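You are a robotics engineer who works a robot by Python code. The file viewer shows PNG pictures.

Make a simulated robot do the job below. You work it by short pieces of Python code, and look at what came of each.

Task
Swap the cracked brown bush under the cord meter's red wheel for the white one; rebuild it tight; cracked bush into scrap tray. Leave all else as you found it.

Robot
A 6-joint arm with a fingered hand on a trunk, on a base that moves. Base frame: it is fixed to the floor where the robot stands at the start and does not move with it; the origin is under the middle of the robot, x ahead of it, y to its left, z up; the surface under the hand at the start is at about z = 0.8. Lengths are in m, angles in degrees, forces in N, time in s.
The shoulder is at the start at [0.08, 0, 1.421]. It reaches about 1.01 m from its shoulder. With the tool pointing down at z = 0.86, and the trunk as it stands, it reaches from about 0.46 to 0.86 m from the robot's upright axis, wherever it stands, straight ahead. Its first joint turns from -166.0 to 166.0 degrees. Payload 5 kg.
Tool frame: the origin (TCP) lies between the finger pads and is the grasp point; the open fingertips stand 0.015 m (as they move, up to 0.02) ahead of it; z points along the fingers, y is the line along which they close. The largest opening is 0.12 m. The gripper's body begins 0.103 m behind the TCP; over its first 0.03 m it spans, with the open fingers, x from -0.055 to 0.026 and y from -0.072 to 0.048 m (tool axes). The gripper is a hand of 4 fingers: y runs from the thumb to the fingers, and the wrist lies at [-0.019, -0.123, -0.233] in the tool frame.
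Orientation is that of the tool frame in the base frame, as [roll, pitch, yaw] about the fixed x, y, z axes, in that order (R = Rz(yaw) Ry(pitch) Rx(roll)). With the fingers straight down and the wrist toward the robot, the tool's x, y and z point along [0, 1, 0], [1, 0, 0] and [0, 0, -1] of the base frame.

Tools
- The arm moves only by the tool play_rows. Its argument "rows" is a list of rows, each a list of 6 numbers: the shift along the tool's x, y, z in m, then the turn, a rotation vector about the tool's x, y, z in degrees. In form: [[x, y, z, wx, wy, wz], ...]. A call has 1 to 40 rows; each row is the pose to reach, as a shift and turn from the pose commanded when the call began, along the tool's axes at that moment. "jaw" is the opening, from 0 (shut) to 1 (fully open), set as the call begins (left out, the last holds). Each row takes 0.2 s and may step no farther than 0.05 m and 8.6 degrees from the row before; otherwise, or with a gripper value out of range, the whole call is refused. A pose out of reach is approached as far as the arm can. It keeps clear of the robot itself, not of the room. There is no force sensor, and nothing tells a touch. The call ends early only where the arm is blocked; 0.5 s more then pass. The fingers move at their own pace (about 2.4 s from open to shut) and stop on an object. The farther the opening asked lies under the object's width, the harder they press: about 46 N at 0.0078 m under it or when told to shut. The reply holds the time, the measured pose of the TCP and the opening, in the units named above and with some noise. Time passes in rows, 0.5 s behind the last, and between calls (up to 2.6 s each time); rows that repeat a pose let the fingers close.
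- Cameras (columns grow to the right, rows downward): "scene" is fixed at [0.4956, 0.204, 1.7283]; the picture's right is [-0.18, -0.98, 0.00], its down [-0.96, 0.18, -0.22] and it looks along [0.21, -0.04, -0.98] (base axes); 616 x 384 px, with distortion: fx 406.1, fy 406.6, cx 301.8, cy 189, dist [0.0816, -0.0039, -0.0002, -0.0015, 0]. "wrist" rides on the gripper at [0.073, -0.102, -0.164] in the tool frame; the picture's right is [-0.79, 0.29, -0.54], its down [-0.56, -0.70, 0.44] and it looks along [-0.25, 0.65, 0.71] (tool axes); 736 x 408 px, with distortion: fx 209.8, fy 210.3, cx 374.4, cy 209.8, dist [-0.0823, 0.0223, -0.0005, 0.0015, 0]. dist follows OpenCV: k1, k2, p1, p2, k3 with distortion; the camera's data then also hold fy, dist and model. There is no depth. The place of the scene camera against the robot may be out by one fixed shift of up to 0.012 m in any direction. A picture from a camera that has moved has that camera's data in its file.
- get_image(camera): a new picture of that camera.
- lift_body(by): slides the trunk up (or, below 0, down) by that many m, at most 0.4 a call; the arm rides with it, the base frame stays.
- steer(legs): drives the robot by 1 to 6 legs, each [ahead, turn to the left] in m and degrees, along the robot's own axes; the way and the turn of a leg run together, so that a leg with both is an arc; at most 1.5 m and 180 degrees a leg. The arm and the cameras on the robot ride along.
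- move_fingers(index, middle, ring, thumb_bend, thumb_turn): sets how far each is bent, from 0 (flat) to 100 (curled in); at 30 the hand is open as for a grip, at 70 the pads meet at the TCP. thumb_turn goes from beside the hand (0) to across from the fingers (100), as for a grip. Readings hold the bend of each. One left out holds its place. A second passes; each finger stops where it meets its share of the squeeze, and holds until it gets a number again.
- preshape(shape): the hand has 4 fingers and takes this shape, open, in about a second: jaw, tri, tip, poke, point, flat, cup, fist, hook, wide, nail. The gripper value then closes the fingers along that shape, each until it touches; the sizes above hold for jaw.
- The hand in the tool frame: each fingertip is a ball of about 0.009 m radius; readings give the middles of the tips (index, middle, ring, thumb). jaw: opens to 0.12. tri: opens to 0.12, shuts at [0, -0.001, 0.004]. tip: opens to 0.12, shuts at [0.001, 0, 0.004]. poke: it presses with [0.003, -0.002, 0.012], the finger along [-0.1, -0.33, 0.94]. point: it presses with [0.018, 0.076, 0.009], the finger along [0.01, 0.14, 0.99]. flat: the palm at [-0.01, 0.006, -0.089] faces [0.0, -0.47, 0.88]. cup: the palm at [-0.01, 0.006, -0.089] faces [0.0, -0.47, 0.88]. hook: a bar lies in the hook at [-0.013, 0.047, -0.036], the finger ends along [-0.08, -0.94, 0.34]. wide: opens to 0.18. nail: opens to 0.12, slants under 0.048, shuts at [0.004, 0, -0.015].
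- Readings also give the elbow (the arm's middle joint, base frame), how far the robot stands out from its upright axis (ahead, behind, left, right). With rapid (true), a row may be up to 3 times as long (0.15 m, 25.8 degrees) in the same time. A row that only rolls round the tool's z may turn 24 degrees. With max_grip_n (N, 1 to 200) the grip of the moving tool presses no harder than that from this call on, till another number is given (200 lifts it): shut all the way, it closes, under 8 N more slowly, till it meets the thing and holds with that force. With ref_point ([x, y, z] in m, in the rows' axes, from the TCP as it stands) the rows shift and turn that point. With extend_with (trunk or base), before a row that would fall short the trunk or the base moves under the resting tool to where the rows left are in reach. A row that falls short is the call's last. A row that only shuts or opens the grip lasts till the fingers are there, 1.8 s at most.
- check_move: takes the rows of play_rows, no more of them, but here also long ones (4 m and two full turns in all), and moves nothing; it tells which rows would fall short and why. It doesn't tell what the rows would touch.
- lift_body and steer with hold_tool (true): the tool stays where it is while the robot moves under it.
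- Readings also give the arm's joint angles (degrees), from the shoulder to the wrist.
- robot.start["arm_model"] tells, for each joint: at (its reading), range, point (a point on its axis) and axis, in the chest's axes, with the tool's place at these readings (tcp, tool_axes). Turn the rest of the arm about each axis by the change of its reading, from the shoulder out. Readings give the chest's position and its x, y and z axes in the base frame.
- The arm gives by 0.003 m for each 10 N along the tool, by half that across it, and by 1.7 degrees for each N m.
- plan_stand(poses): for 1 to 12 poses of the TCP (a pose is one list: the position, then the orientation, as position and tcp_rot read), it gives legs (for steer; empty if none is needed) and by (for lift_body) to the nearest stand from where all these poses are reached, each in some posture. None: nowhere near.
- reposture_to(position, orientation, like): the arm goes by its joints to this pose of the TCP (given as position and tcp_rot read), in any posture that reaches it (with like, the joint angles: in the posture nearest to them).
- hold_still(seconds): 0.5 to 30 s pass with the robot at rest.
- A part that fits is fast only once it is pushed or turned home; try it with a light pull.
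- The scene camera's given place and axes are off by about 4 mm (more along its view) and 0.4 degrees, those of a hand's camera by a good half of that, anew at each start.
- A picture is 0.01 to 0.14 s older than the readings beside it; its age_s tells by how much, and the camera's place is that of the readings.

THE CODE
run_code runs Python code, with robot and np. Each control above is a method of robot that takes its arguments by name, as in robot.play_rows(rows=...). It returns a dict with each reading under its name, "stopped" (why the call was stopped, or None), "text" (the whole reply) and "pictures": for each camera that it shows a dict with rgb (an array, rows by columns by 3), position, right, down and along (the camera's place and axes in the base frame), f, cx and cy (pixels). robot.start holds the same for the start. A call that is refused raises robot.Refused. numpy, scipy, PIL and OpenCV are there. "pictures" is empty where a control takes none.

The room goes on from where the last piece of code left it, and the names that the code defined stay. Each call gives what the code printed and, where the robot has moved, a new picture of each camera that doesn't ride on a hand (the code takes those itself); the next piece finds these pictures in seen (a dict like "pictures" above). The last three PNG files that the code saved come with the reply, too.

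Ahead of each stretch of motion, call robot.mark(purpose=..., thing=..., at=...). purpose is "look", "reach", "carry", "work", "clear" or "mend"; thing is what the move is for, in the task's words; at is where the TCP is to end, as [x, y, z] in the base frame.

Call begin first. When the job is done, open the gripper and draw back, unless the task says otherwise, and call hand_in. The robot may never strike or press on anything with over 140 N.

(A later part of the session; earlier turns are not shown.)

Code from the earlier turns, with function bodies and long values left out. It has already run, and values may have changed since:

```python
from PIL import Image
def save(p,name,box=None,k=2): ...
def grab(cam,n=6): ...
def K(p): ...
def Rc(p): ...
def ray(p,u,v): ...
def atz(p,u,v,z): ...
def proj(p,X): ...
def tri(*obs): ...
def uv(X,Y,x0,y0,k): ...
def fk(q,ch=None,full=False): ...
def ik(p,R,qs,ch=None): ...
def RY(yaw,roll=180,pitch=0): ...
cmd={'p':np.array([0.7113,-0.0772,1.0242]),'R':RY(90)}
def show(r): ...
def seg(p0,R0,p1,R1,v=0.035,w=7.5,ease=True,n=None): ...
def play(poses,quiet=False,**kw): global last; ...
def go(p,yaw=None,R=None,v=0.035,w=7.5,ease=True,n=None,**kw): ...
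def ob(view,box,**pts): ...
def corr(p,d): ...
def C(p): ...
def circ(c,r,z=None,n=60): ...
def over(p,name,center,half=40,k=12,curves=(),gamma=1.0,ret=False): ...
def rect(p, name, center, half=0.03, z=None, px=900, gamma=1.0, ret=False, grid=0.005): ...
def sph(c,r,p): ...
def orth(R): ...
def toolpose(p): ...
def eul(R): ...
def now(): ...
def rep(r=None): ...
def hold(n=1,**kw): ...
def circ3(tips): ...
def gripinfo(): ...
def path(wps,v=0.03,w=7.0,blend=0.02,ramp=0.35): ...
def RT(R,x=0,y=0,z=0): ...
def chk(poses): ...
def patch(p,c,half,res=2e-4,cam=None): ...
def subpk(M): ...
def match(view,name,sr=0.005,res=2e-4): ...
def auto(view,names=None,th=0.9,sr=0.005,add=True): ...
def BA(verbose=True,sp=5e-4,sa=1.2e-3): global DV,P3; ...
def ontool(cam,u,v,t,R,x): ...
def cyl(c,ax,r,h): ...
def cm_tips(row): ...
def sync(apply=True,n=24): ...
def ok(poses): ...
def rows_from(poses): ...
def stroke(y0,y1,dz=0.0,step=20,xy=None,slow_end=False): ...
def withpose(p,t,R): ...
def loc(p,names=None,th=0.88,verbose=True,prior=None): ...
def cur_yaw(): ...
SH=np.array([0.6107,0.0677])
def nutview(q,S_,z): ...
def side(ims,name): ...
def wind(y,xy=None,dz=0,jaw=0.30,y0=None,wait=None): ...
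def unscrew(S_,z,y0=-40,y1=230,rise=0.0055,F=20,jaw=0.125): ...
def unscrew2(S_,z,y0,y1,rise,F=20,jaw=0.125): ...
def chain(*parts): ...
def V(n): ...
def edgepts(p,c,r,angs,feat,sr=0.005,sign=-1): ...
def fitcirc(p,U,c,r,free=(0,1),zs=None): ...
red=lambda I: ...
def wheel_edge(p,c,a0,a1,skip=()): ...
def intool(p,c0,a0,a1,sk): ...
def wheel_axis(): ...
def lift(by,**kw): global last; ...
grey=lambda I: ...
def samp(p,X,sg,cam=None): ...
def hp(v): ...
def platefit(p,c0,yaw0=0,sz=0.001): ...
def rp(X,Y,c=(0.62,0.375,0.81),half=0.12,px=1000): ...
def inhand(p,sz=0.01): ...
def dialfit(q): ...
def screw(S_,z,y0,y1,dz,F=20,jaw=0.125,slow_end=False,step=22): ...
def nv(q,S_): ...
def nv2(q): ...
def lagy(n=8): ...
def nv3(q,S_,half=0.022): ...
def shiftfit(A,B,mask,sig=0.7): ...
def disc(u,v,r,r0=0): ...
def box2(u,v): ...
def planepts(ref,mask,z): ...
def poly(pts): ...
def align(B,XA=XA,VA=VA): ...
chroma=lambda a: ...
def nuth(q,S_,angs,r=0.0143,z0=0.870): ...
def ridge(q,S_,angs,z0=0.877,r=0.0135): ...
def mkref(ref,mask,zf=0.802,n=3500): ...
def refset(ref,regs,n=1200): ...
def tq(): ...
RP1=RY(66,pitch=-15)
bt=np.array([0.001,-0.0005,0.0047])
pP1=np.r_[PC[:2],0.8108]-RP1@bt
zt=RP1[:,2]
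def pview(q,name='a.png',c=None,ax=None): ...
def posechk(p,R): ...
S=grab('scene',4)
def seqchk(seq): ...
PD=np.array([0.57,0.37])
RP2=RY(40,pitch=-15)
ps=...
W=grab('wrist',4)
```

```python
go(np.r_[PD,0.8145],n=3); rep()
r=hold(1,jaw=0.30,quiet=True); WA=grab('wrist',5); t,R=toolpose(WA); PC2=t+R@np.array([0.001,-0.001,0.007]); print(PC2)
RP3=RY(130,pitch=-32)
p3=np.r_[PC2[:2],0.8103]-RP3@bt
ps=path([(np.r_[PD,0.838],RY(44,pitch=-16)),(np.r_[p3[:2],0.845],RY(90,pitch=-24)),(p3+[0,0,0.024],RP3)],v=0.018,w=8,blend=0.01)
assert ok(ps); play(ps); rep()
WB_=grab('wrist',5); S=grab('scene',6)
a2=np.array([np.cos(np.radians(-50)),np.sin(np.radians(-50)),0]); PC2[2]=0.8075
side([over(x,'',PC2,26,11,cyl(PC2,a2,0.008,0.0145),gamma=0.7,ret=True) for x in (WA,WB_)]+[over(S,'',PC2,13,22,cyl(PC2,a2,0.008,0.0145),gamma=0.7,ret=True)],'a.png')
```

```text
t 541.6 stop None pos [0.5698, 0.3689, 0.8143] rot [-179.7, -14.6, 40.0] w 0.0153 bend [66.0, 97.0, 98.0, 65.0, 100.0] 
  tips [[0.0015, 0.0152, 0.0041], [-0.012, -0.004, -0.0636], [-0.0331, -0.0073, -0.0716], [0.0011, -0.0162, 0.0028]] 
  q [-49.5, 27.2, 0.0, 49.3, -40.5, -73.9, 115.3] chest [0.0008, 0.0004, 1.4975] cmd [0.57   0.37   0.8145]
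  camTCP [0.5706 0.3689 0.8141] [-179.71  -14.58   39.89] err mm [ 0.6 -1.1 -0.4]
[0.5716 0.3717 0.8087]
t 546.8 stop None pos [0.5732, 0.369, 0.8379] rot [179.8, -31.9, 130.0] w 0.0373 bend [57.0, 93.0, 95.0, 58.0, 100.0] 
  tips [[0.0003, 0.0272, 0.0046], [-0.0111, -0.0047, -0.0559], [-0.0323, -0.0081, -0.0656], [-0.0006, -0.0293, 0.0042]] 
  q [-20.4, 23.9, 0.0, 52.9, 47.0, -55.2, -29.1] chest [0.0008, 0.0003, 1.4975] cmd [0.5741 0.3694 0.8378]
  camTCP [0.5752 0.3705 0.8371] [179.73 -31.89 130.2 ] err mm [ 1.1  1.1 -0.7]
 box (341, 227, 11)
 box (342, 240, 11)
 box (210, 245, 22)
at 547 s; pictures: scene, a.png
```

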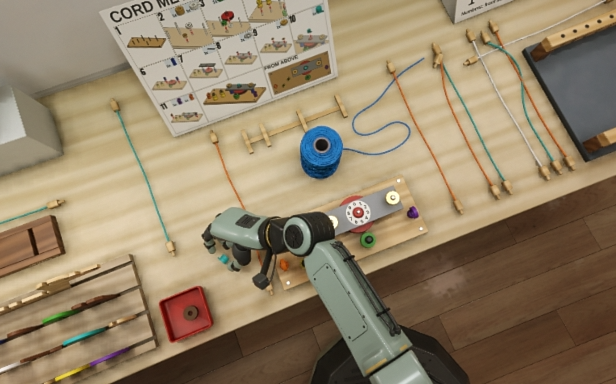

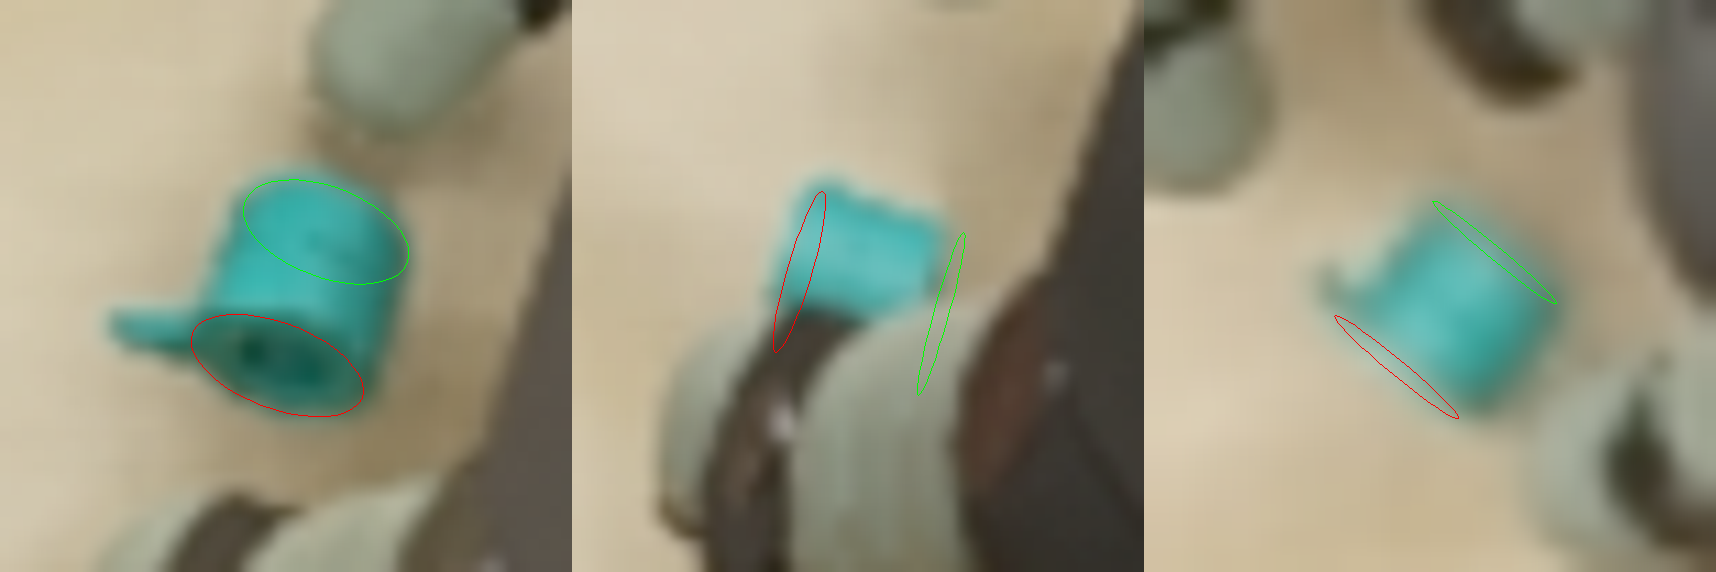

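```python
p3=np.r_[PC2[:2]+[-0.0009,0.0006]+0.0006*a2[:2],0.8088]-RP3@np.array([0.0004,-0.0008,0.0044]); print(p3)
go(p3,n=5); rep(); WC=grab('wrist',4)
t,R=toolpose(WC); print('pointer in tool',R.T@(PC2-t))
pview(WC,c=R.T@(PC2-t),ax=R.T@a2)
```

```text
[0.5734 0.3703 0.8123]
t 548.2 stop None pos [0.5752, 0.3688, 0.8155] rot [-180.0, -32.0, 129.9] w 0.0374 bend [57.0, 93.0, 95.0, 58.0, 100.0] 
  tips [[0.0003, 0.0272, 0.0046], [-0.0111, -0.0047, -0.0559], [-0.0323, -0.0081, -0.0656], [0.0015, -0.0284, 0.0039]] 
  q [-20.5, 26.3, 0.0, 44.7, 50.0, -51.4, -34.1] chest [-0.0008, -0.0017, 1.4975] cmd [0.5734 0.3703 0.8123]
  camTCP [0.5769 0.3699 0.8142] [-179.92  -31.88  129.78] err mm [ 3.5 -0.4  1.8]
pointer in tool [ 0.0005 -0.003   0.0082]
 box (334, 216, 12)
 box (334, 216, 12)
at 548 s; pictures: scene, a.png
```

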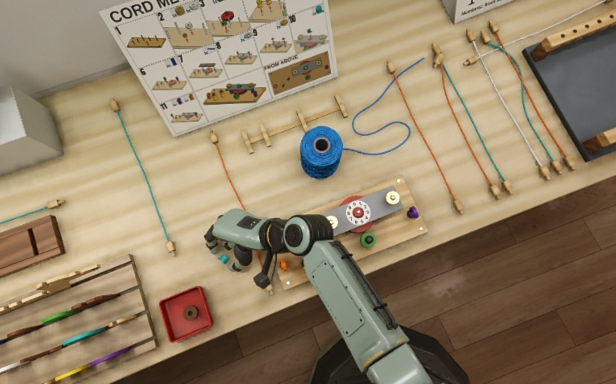

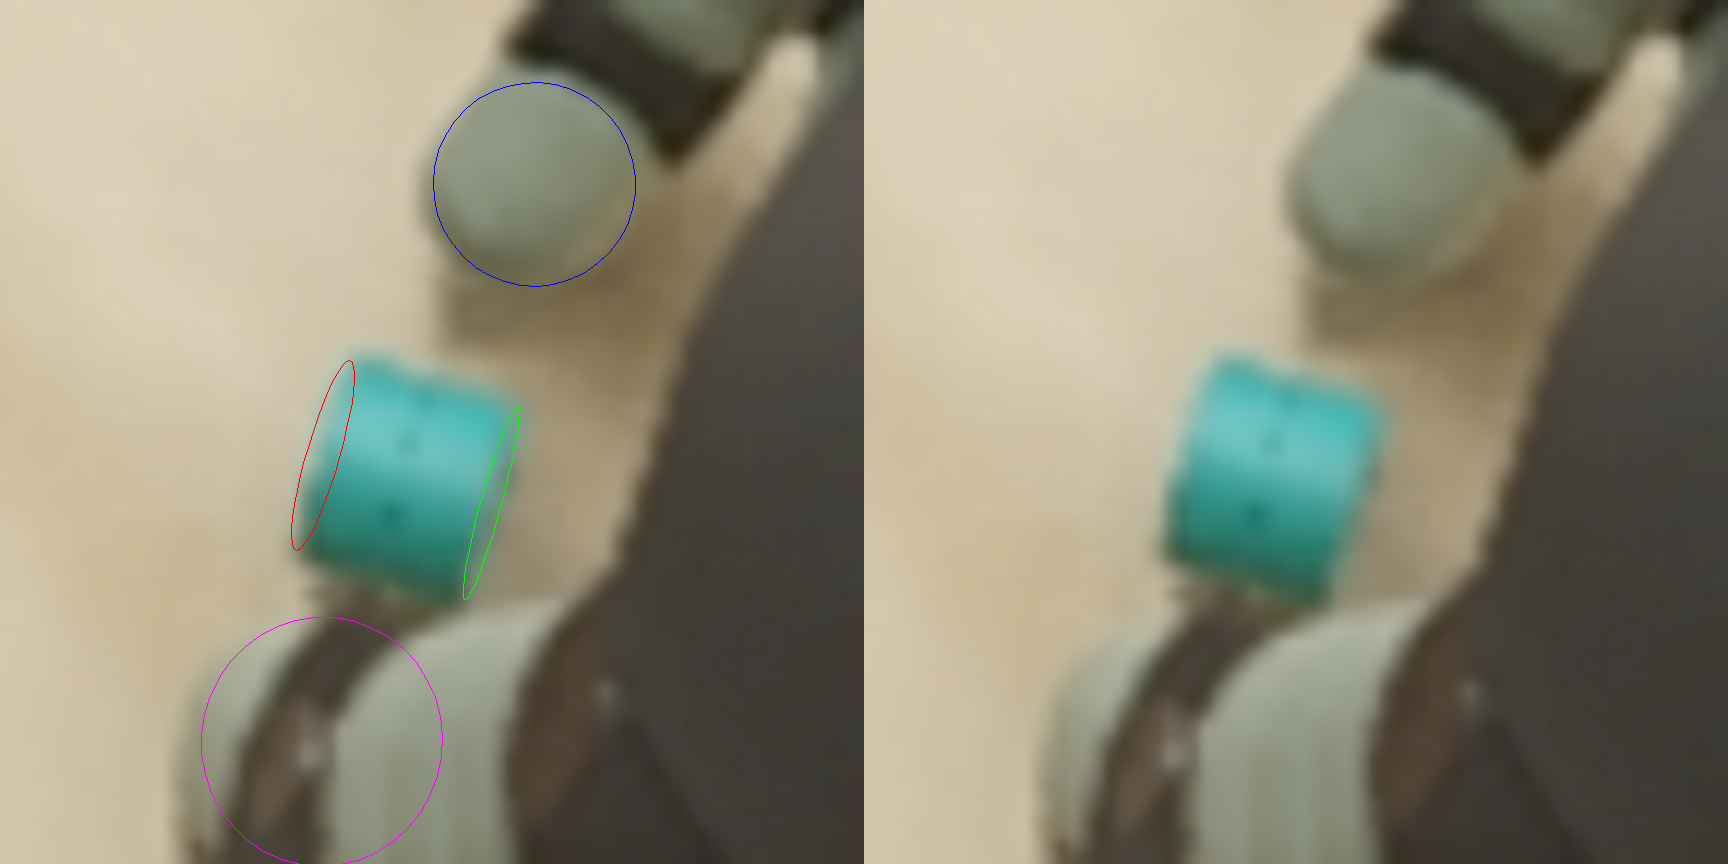

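```python
go(cmd['p']+[-0.0008,0,0.0019],n=1,quiet=True); rep()
r=hold(1,jaw=0.098,max_grip_n=2.5); rep(); WC=grab('wrist',3)
t,R=toolpose(WC); print('pointer in tool',R.T@(PC2-t))
aT=RP3.T@a2
pview(WC,c=(0.0005,-0.001,0.008),ax=aT)
print(seqchk([(cmd['p']+[0,0,0.008],RY(130,pitch=0)),(cmd['p'],RY(130,pitch=52))]))
```

```text
camTCP [0.5744 0.3704 0.8141] [-179.84  -31.81  129.87] err mm [ 1.8  0.1 -0.1]
t 551.0 stop None pos [0.5736, 0.3692, 0.8161] rot [-180.0, -31.8, 129.9] w 0.0144 bend [65.0, 96.0, 98.0, 65.0, 100.0] 
  tips [[0.0018, 0.0169, 0.0049], [-0.0116, -0.0039, -0.0625], [-0.0324, -0.0075, -0.0697], [0.002, -0.0179, 0.0036]] 
  q [-20.6, 25.9, 0.0, 45.4, 49.8, -51.5, -33.8] chest [-0.0007, -0.0015, 1.4974] cmd [0.5726 0.3703 0.8142]
  camTCP [0.5741 0.3701 0.814 ] [-179.93  -31.81  129.93] err mm [ 1.5 -0.2 -0.2]
pointer in tool [-0.0011 -0.0009  0.007 ]
 box (334, 216, 12)
 box (334, 216, 12)
OK
at 551 s; pictures: scene, a.png
```

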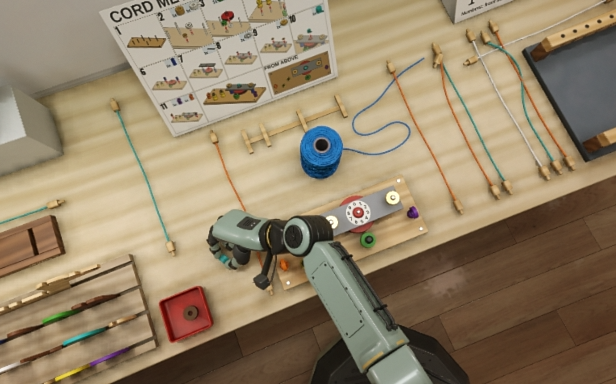

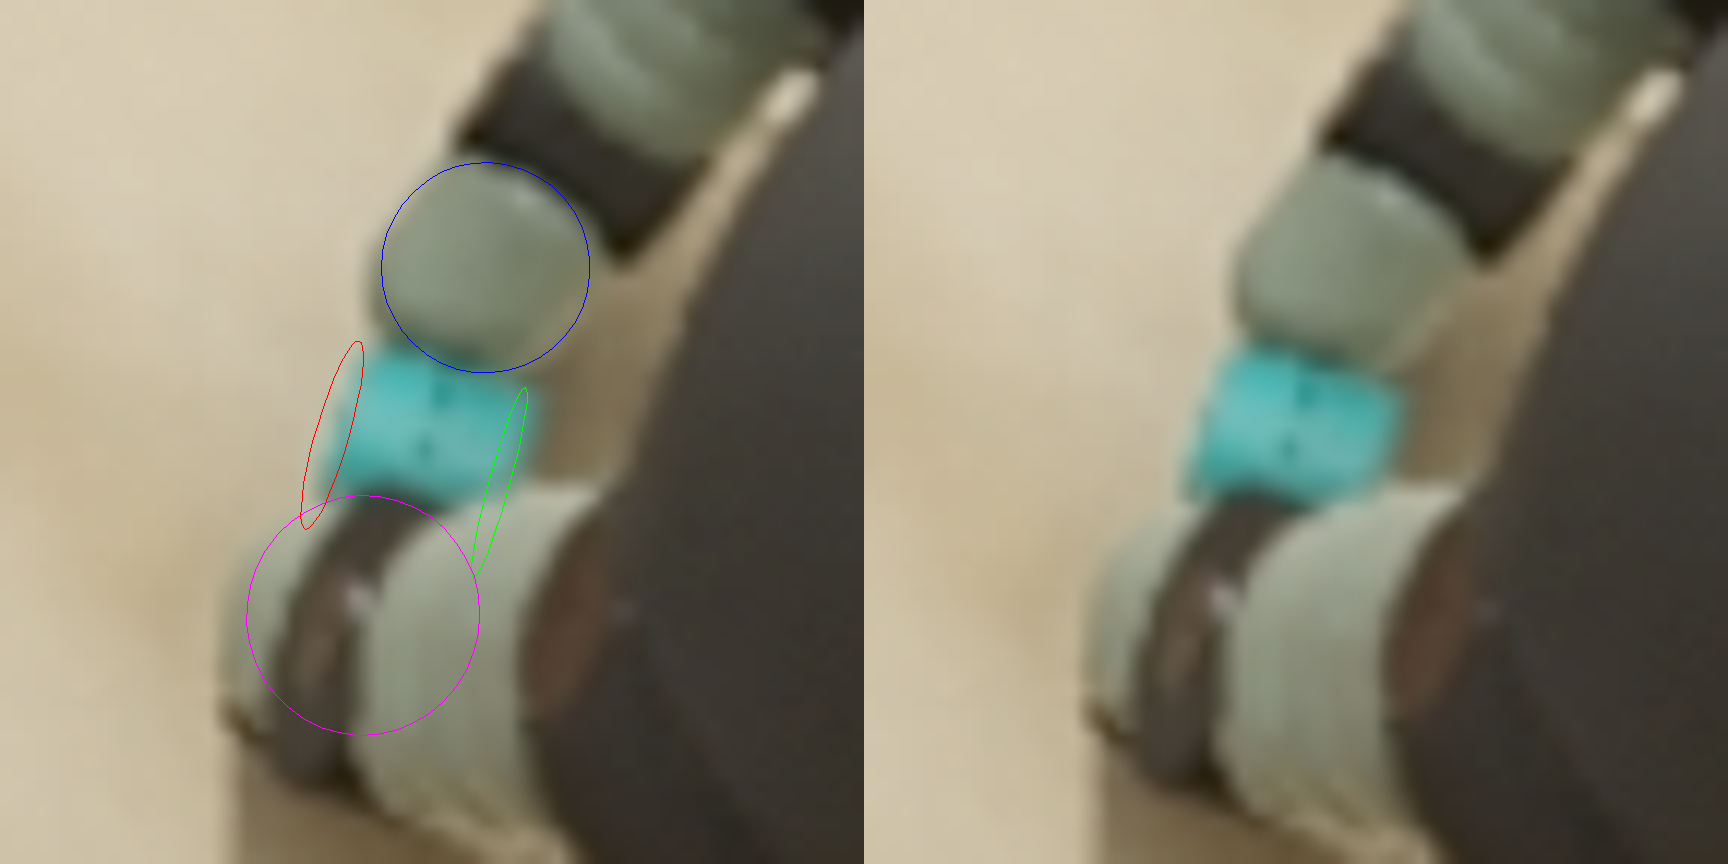

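```python
b3=np.array([0.002,-0.0005,0.0042]); B0=cmd['p']+RP3@b3; RP4=RY(130,pitch=52)
robot.mark(purpose='mend',thing='stand the pointer upright',at=[float(v) for v in B0-RP4@b3])
pit=[-32,-31,-27,-20,-12,-4,4,12,20,28,36,43,48,51,52]; dz=[0.002,0.005,0.007,0.008,0.008,0.008,0.008,0.008,0.008,0.008,0.008,0.007,0.006,0.0045,0.0035]
ps=[(B0+[0,0,d]-RY(130,pitch=a)@b3,RY(130,pitch=a)) for a,d in zip(pit,dz)]
assert ok(ps); play(ps); rep(); WD=grab('wrist',3)
pview(WD,c=(-0.001,-0.001,0.0075),ax=aT)
Image.fromarray(WD['rgb']).resize((1472,816),Image.BICUBIC).save('W.png')
```

```text
t 554.4 stop None pos [0.5677, 0.3748, 0.8199] rot [-179.9, 51.8, 130.4] w 0.0133 bend [65.0, 96.0, 98.0, 65.0, 100.0] 
  tips [[0.0017, 0.0152, 0.0051], [-0.0116, -0.0039, -0.0625], [-0.0324, -0.0075, -0.0697], [0.0008, -0.0175, 0.0045]] 
  q [-56.3, 26.6, 0.0, 39.7, -69.5, -55.2, 35.1] chest [-0.0016, 0.0014, 1.4971] cmd [0.5687 0.3749 0.8194]
  camTCP [0.5697 0.377  0.8176] [-179.83   51.91  130.45] err mm [ 0.9  2.1 -1.8]
 box (334, 216, 12)
 box (334, 216, 12)
at 554 s; pictures: scene, a.png, W.png
```

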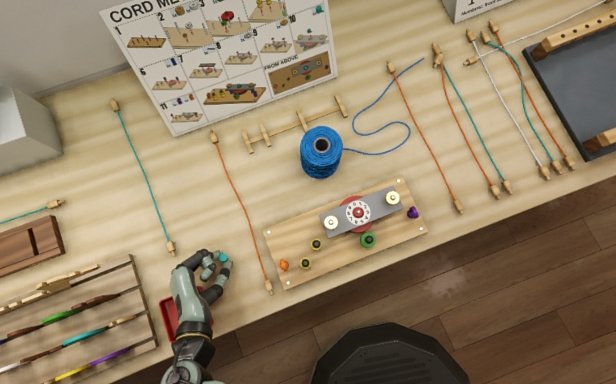

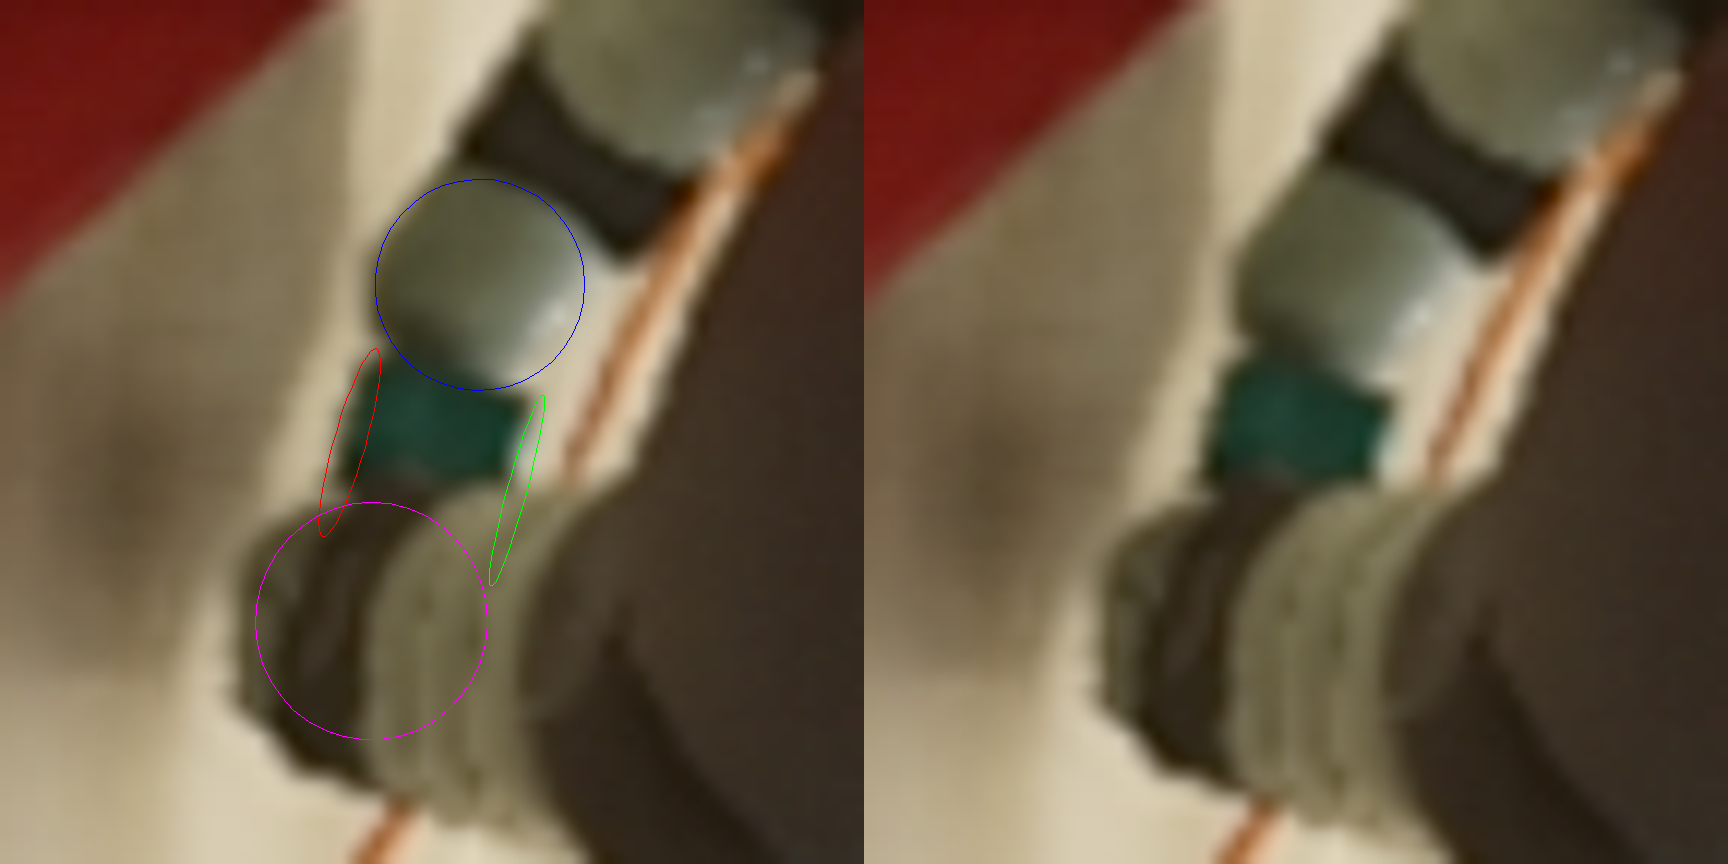

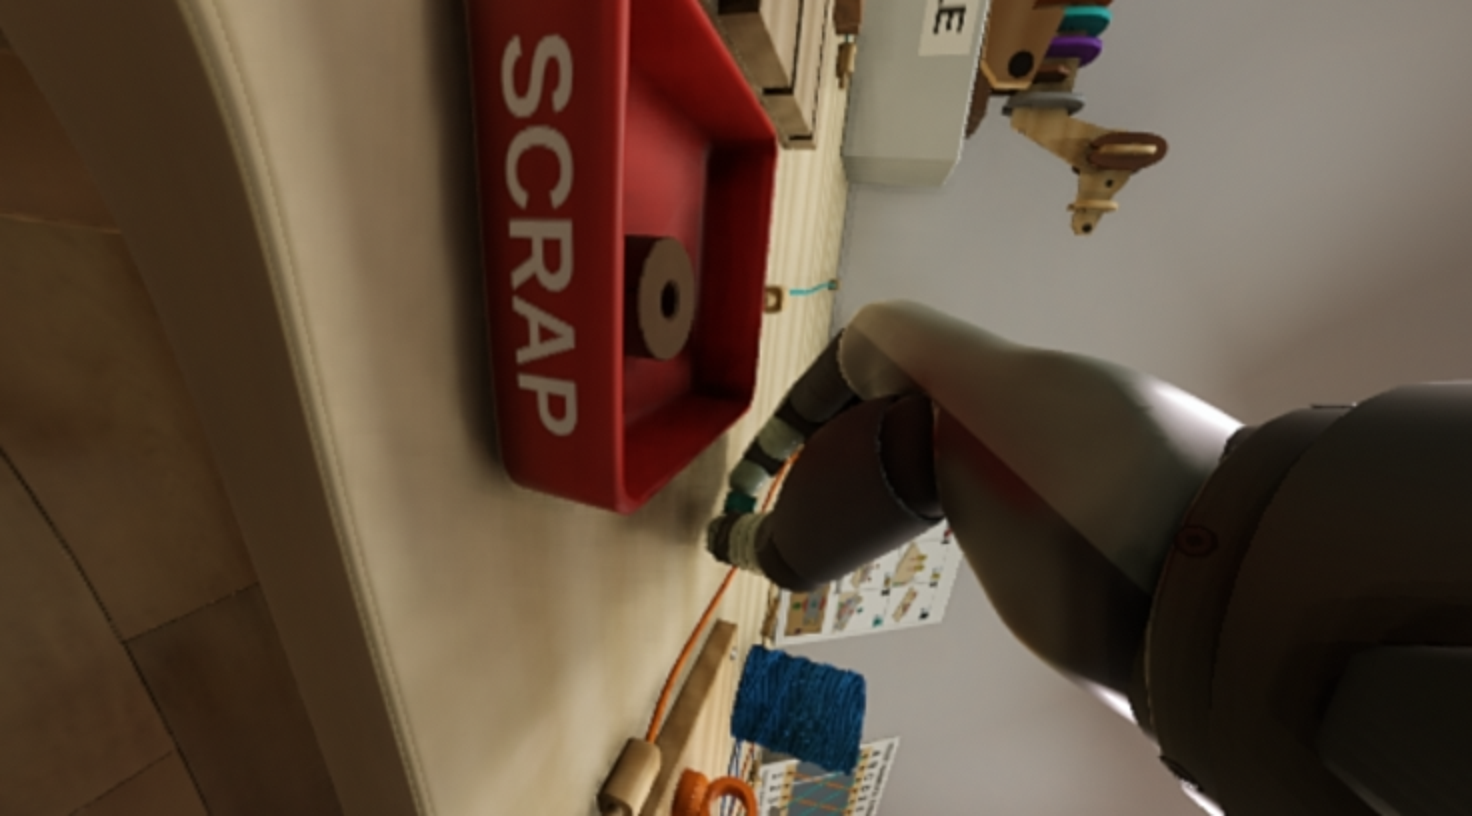

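```python
go(cmd['p']+[0,0,-0.0043],n=2); rep()
r=hold(1,jaw=0.27,quiet=True); WE=grab('wrist',4); S=grab('scene',6)
t,R=toolpose(WE); PU=t+R@np.array([-0.001,-0.001,0.0075]); PU[2]=0.8068; print(PU)
side([over(WE,'',PU,30,13,cyl(PU,(0,0,1),0.008,0.014),gamma=0.6,ret=True),rect(S,'',np.r_[PU[:2],0.8138],0.03,px=780,ret=True)],'a.png')
```

```text
t 555.2 stop None pos [0.5698, 0.3748, 0.8153] rot [-179.9, 51.8, 130.4] w 0.0133 bend [65.0, 96.0, 98.0, 65.0, 100.0] 
  tips [[0.0017, 0.0152, 0.0051], [-0.0116, -0.0039, -0.0625], [-0.0324, -0.0075, -0.0697], [0.0008, -0.0175, 0.0045]] 
  q [-56.1, 27.1, 0.0, 38.2, -70.1, -54.8, 36.2] chest [-0.0015, 0.0015, 1.4971] cmd [0.5687 0.3749 0.8151]
  camTCP [0.5703 0.376  0.8147] [179.99  51.94 130.16] err mm [ 1.5  1.2 -0.4]
[0.5737 0.3702 0.8068]
 box (335, 223, 13)
at 557 s; pictures: scene, a.png
```

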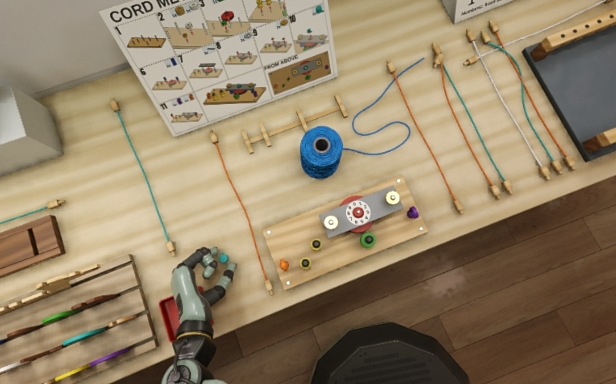

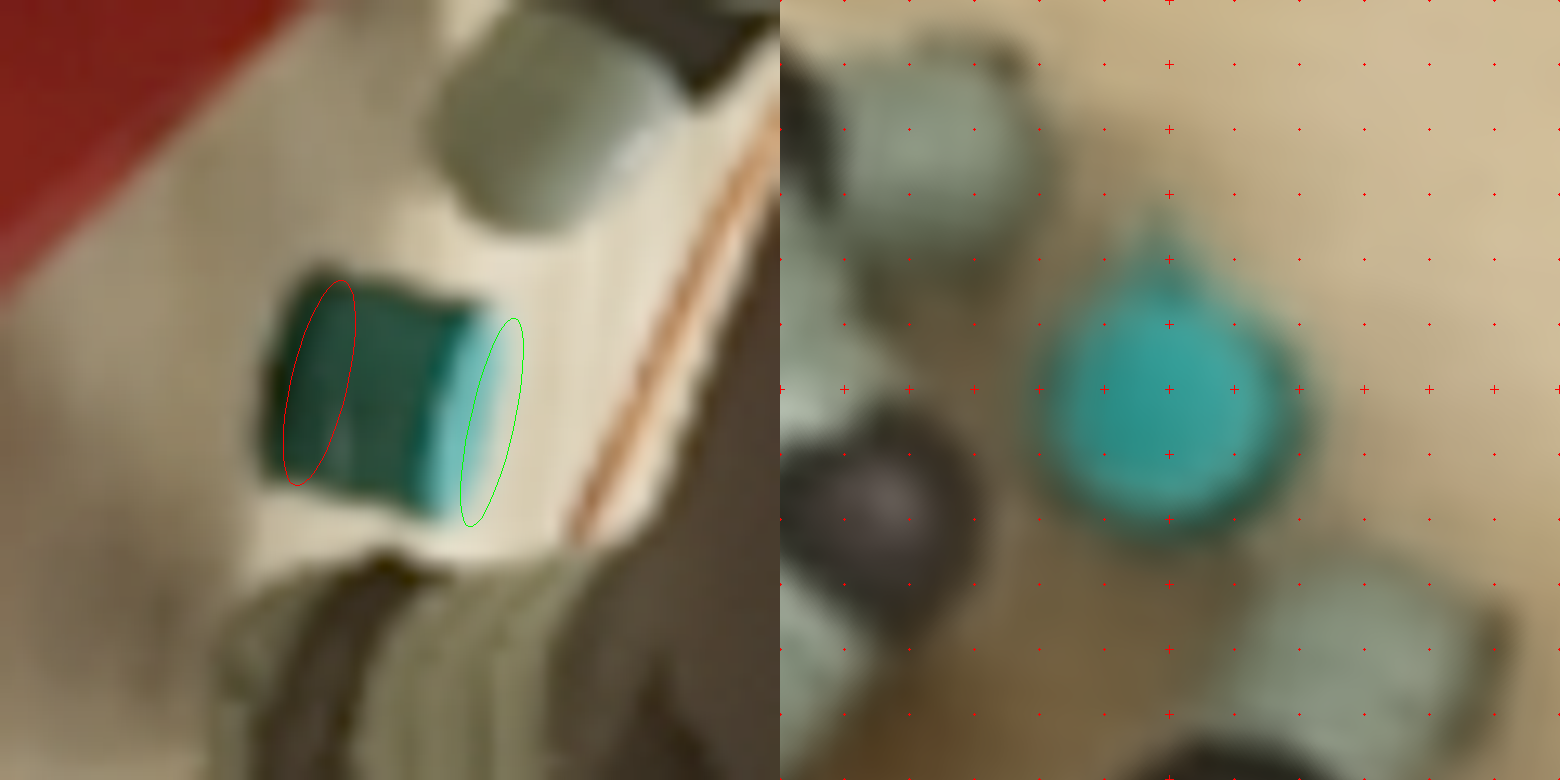

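```python
PU=np.array([0.5729,0.3706,0.805]); RP5=RY(180); b5=np.array([0.001,-0.0008,0.0042])
p5=np.r_[PU[:2],0.809]-RP5@b5
robot.mark(purpose='reach',thing='pointer',at=[float(v) for v in p5])
def at(R,z): return (np.r_[PU[:2],z]-R@b5,R)
ps=path([at(RY(131,pitch=48),0.822),at(RY(150,pitch=20),0.826),at(RY(176,pitch=2),0.825),at(RP5,0.821)],v=0.015,w=8,blend=0.005)
print(len(ps)); assert ok(ps); play(ps); rep(); WF=grab('wrist',5)
t,R=toolpose(WF)
side([over(WF,'',PU,30,13,cyl(PU,(0,0,1),0.008,0.0135),gamma=0.6,ret=True),rect(WF,'',np.r_[PU[:2],0.8118],0.03,px=780,ret=True)],'a.png')
```

```text
13
t 559.7 stop None pos [0.5745, 0.3716, 0.8249] rot [179.7, 0.0, 179.9] w 0.0304 bend [58.0, 93.0, 95.0, 60.0, 100.0] 
  tips [[0.0009, 0.0244, 0.0046], [-0.0118, -0.0038, -0.056], [-0.0325, -0.0079, -0.0658], [-0.0004, -0.0264, 0.004]] 
  q [-25.7, 31.8, 0.0, 45.3, 37.2, -64.3, -77.0] chest [-0.0012, 0.0015, 1.4971] cmd [0.5739 0.3714 0.8252]
  camTCP [0.5747 0.3717 0.8242] [179.86   0.06 179.95] err mm [ 0.8  0.3 -1. ]
 box (331, 226, 13)
at 560 s; pictures: scene, a.png
```

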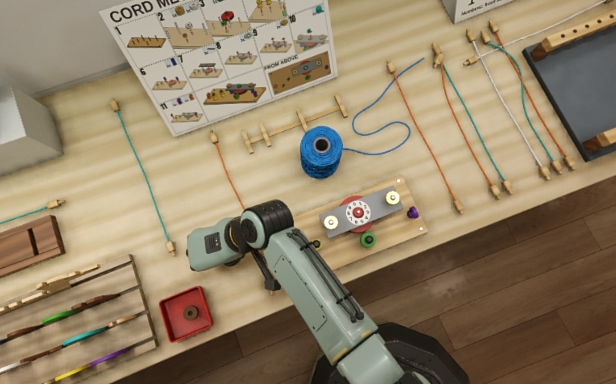

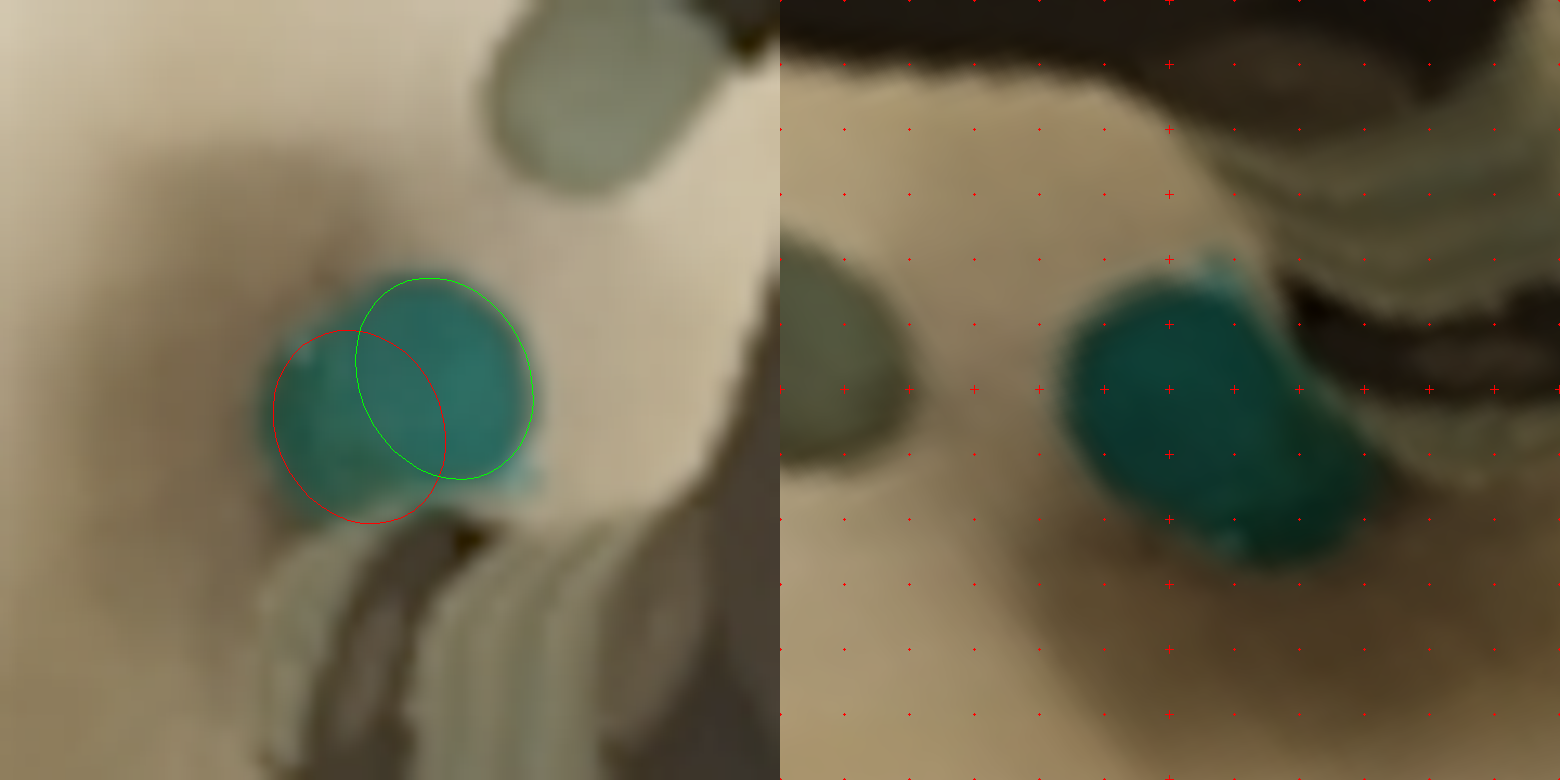

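```python
go([0.5722,0.3713,0.8138],n=3); t,R=rep(); print('pointer in tool',R.T@(np.array([0.5727,0.3708,0.805])-t))
r=hold(1,jaw=0.098,max_grip_n=3); t,R=rep(); WG=grab('wrist',4)
cP=np.array([0.001,-0.001,0.0092]); pview(WG,c=cP,ax=(0,0,1))
```

```text
t 560.5 stop None pos [0.5735, 0.3723, 0.8159] rot [179.8, 0.0, 179.9] w 0.0305 bend [58.0, 93.0, 95.0, 60.0, 100.0] 
  tips [[0.0009, 0.0244, 0.0046], [-0.0118, -0.0038, -0.056], [-0.0325, -0.0079, -0.0658], [-0.0004, -0.0264, 0.004]] 
  q [-25.8, 32.6, 0.0, 42.0, 38.0, -62.2, -78.5] chest [-0.0019, 0.0011, 1.4972] cmd [0.5722 0.3713 0.8138]
  camTCP [0.5748 0.3732 0.8147] [179.79   0.07 179.87] err mm [2.6 1.9 0.9]
pointer in tool [ 0.0022 -0.0025  0.0096]
t 561.2 stop None pos [0.5726, 0.3725, 0.8171] rot [179.5, 0.0, 179.9] w 0.0158 bend [61.0, 93.0, 95.0, 65.0, 100.0] 
  tips [[0.0011, 0.0195, 0.0062], [-0.0118, -0.0038, -0.056], [-0.0325, -0.0079, -0.0658], [-0.0004, -0.0184, 0.0037]] 
  q [-25.8, 32.7, 0.0, 41.9, 38.2, -62.1, -78.7] chest [-0.0021, 0.0012, 1.4972] cmd [0.5722 0.3713 0.8138]
  camTCP [0.575  0.3742 0.8163] [179.53   0.09 179.86] err mm [2.8 2.9 2.5]
 box (334, 216, 12)
 box (334, 216, 12)
at 561 s; pictures: scene, a.png
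```

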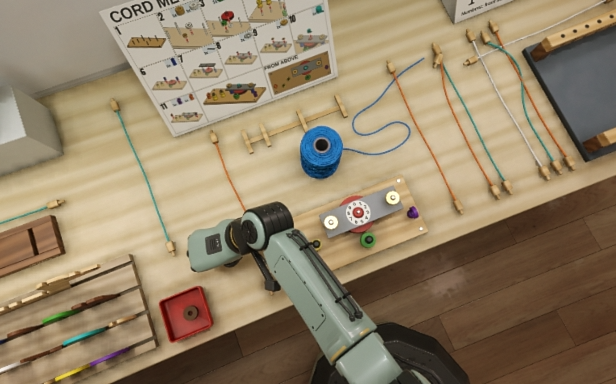

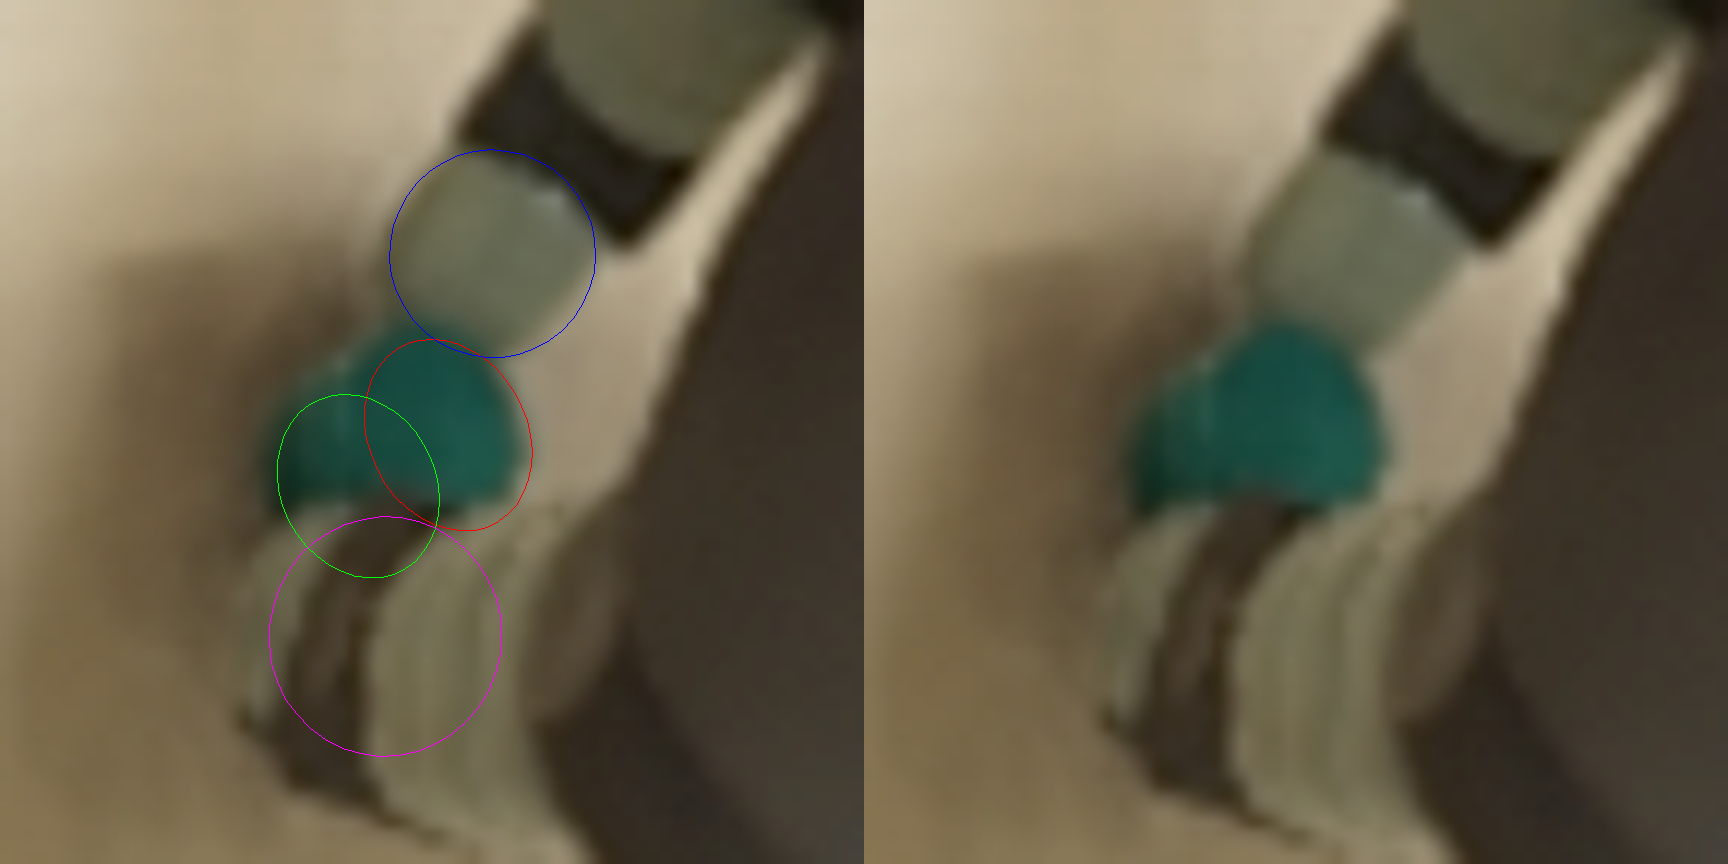

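```python
g=robot.get_image(camera='wrist'); print({k:v for k,v in g.items() if k not in('pictures','text')})
WG=grab('wrist',4); print(toolpose(WG)[0]); pview(WG,c=(0.002,0,0.0105),ax=(0,0,1))
```

```text
{'stopped': None, 'taken': ''}
[0.575  0.3742 0.8163]
 box (334, 216, 12)
 box (334, 216, 12)
at 561 s; pictures: a.png
```

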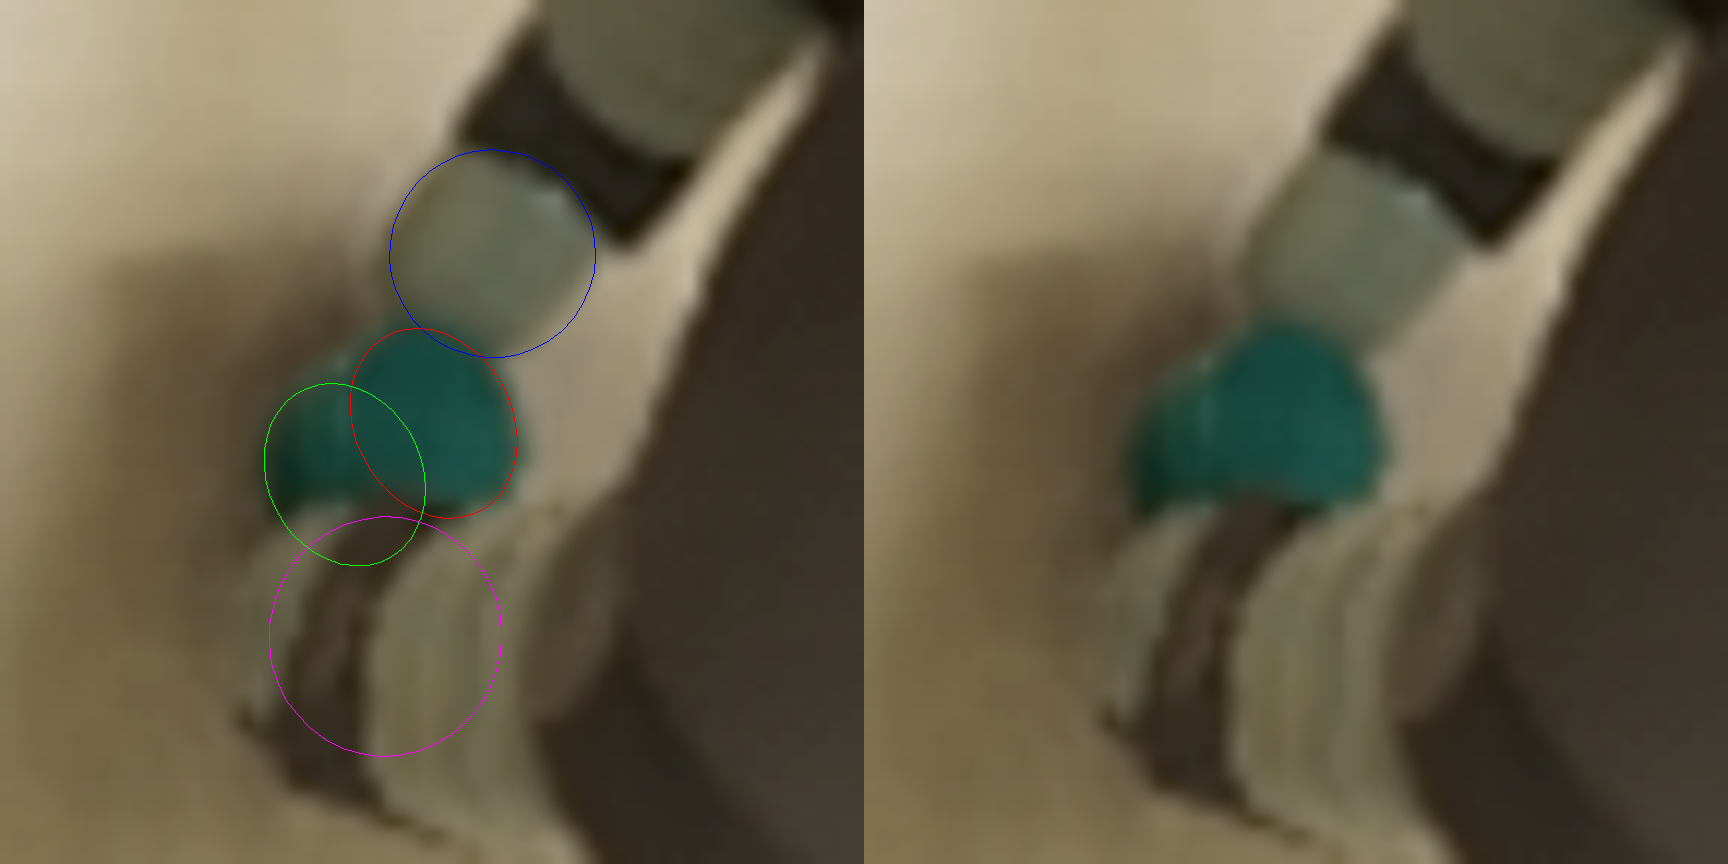

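```python
RP6=RT(RP5,x=-3.5); p=cmd['p']+[0.0,-0.0003,0.0003]+RP5@b5-RP6@b5
play([(p,RP6)]*4); t,R=rep(); WG=grab('wrist',4)
upT=RP6.T@np.array([0,0,1.]); pview(WG,c=(0.002,-0.001,0.009),ax=upT)
```

```text
t 562.3 stop None pos [0.5744, 0.3707, 0.8172] rot [176.7, 0.0, 179.8] w 0.0157 bend [65.0, 97.0, 99.0, 65.0, 100.0] 
  tips [[0.0024, 0.0161, 0.0048], [-0.0103, -0.0036, -0.0619], [-0.0331, -0.0067, -0.072], [0.0, -0.0162, 0.0032]] 
  q [-24.6, 31.8, 0.0, 42.4, 41.7, -62.0, -81.5] chest [-0.002, 0.0011, 1.4971] cmd [0.5722 0.3707 0.8141]
  camTCP [0.5743 0.3716 0.8152] [176.75   0.16 179.79] err mm [2.1 0.8 1. ]
 box (334, 216, 12)
 box (334, 216, 12)
at 562 s; pictures: scene, a.png
```

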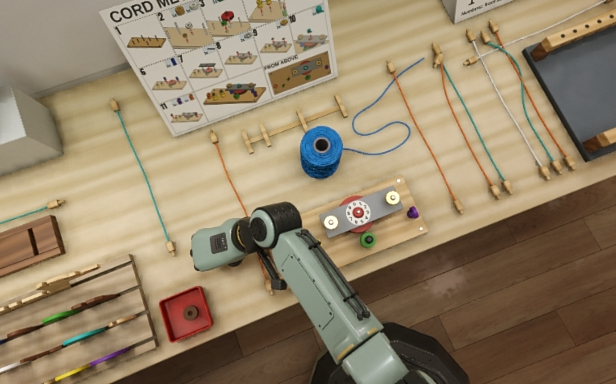

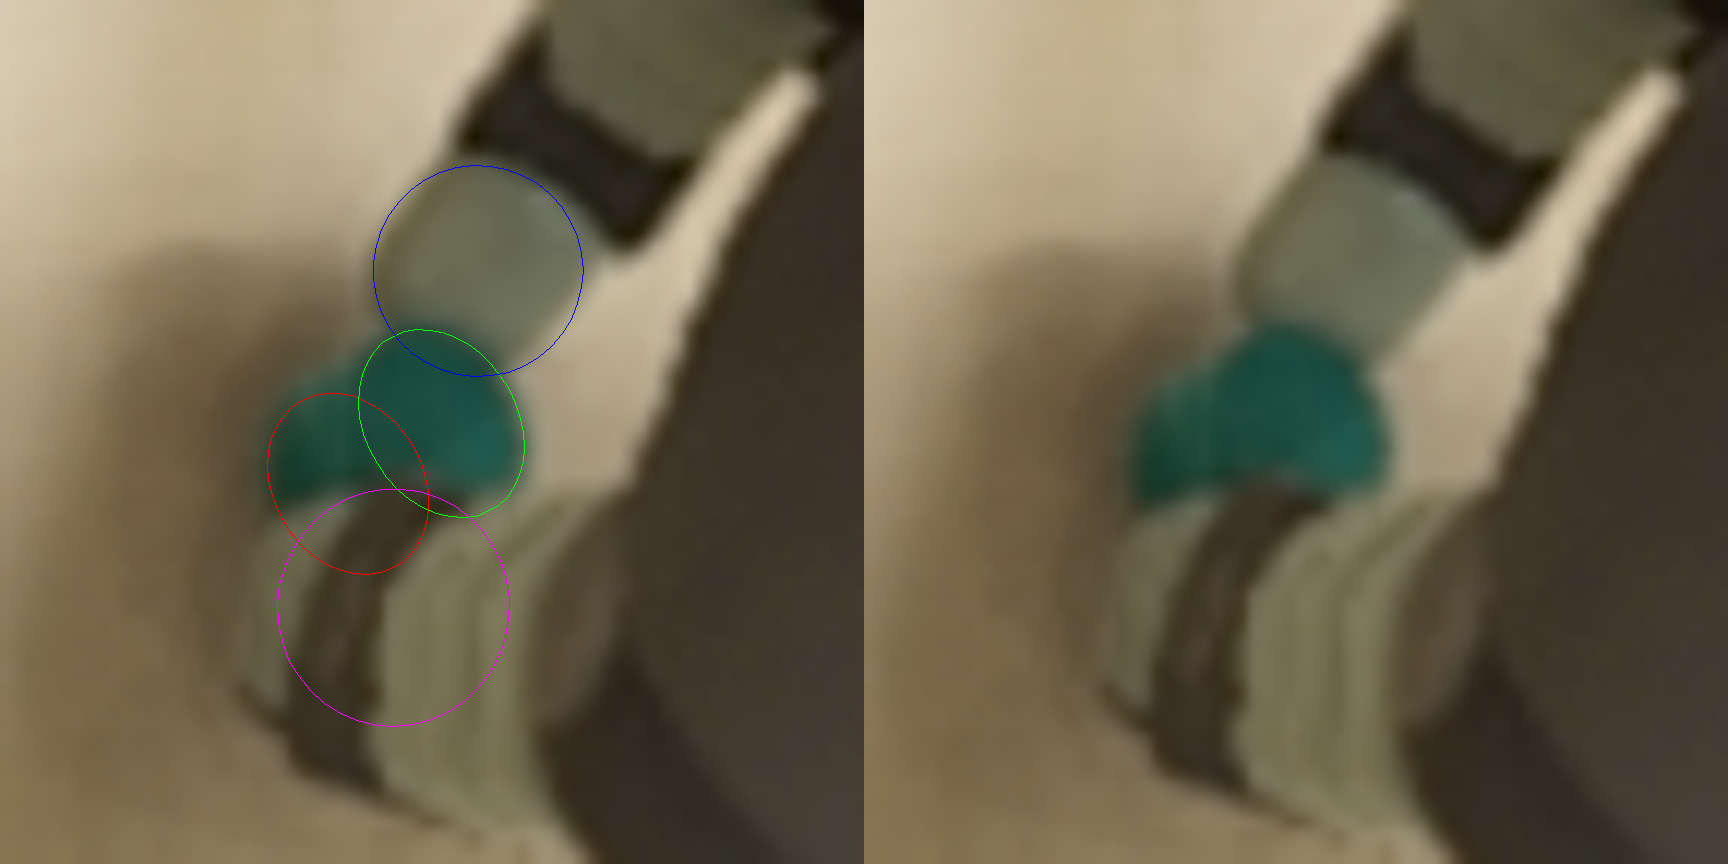

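```python
robot.mark(purpose='carry',thing='pointer onto the wheel shaft',at=[float(SH[0]),float(SH[1]),0.881])
p0=cmd['p'].copy(); play([(p0+[0,0,d],RP6) for d in (0.002,0.006,0.012,0.018,0.021)]); t,R=rep(); WH=grab('wrist',4)
cP=np.array([0.002,-0.0005,0.009]); pview(WH,c=cP,ax=upT)
```

```text
t 563.7 stop None pos [0.5726, 0.3711, 0.8353] rot [176.6, 0.0, 179.8] w 0.0152 bend [65.0, 97.0, 99.0, 65.0, 100.0] 
  tips [[0.0024, 0.0161, 0.0048], [-0.0103, -0.0036, -0.0619], [-0.0331, -0.0067, -0.072], [0.0, -0.0162, 0.0032]] 
  q [-24.6, 29.9, 0.0, 49.0, 40.2, -65.6, -78.0] chest [-0.0015, 0.0013, 1.4971] cmd [0.5722 0.3707 0.8351]
  camTCP [0.5733 0.3726 0.8339] [176.67   0.05 179.85] err mm [ 1.1  1.8 -1.3]
 box (334, 216, 12)
 box (334, 216, 12)
at 564 s; pictures: scene, a.png
```

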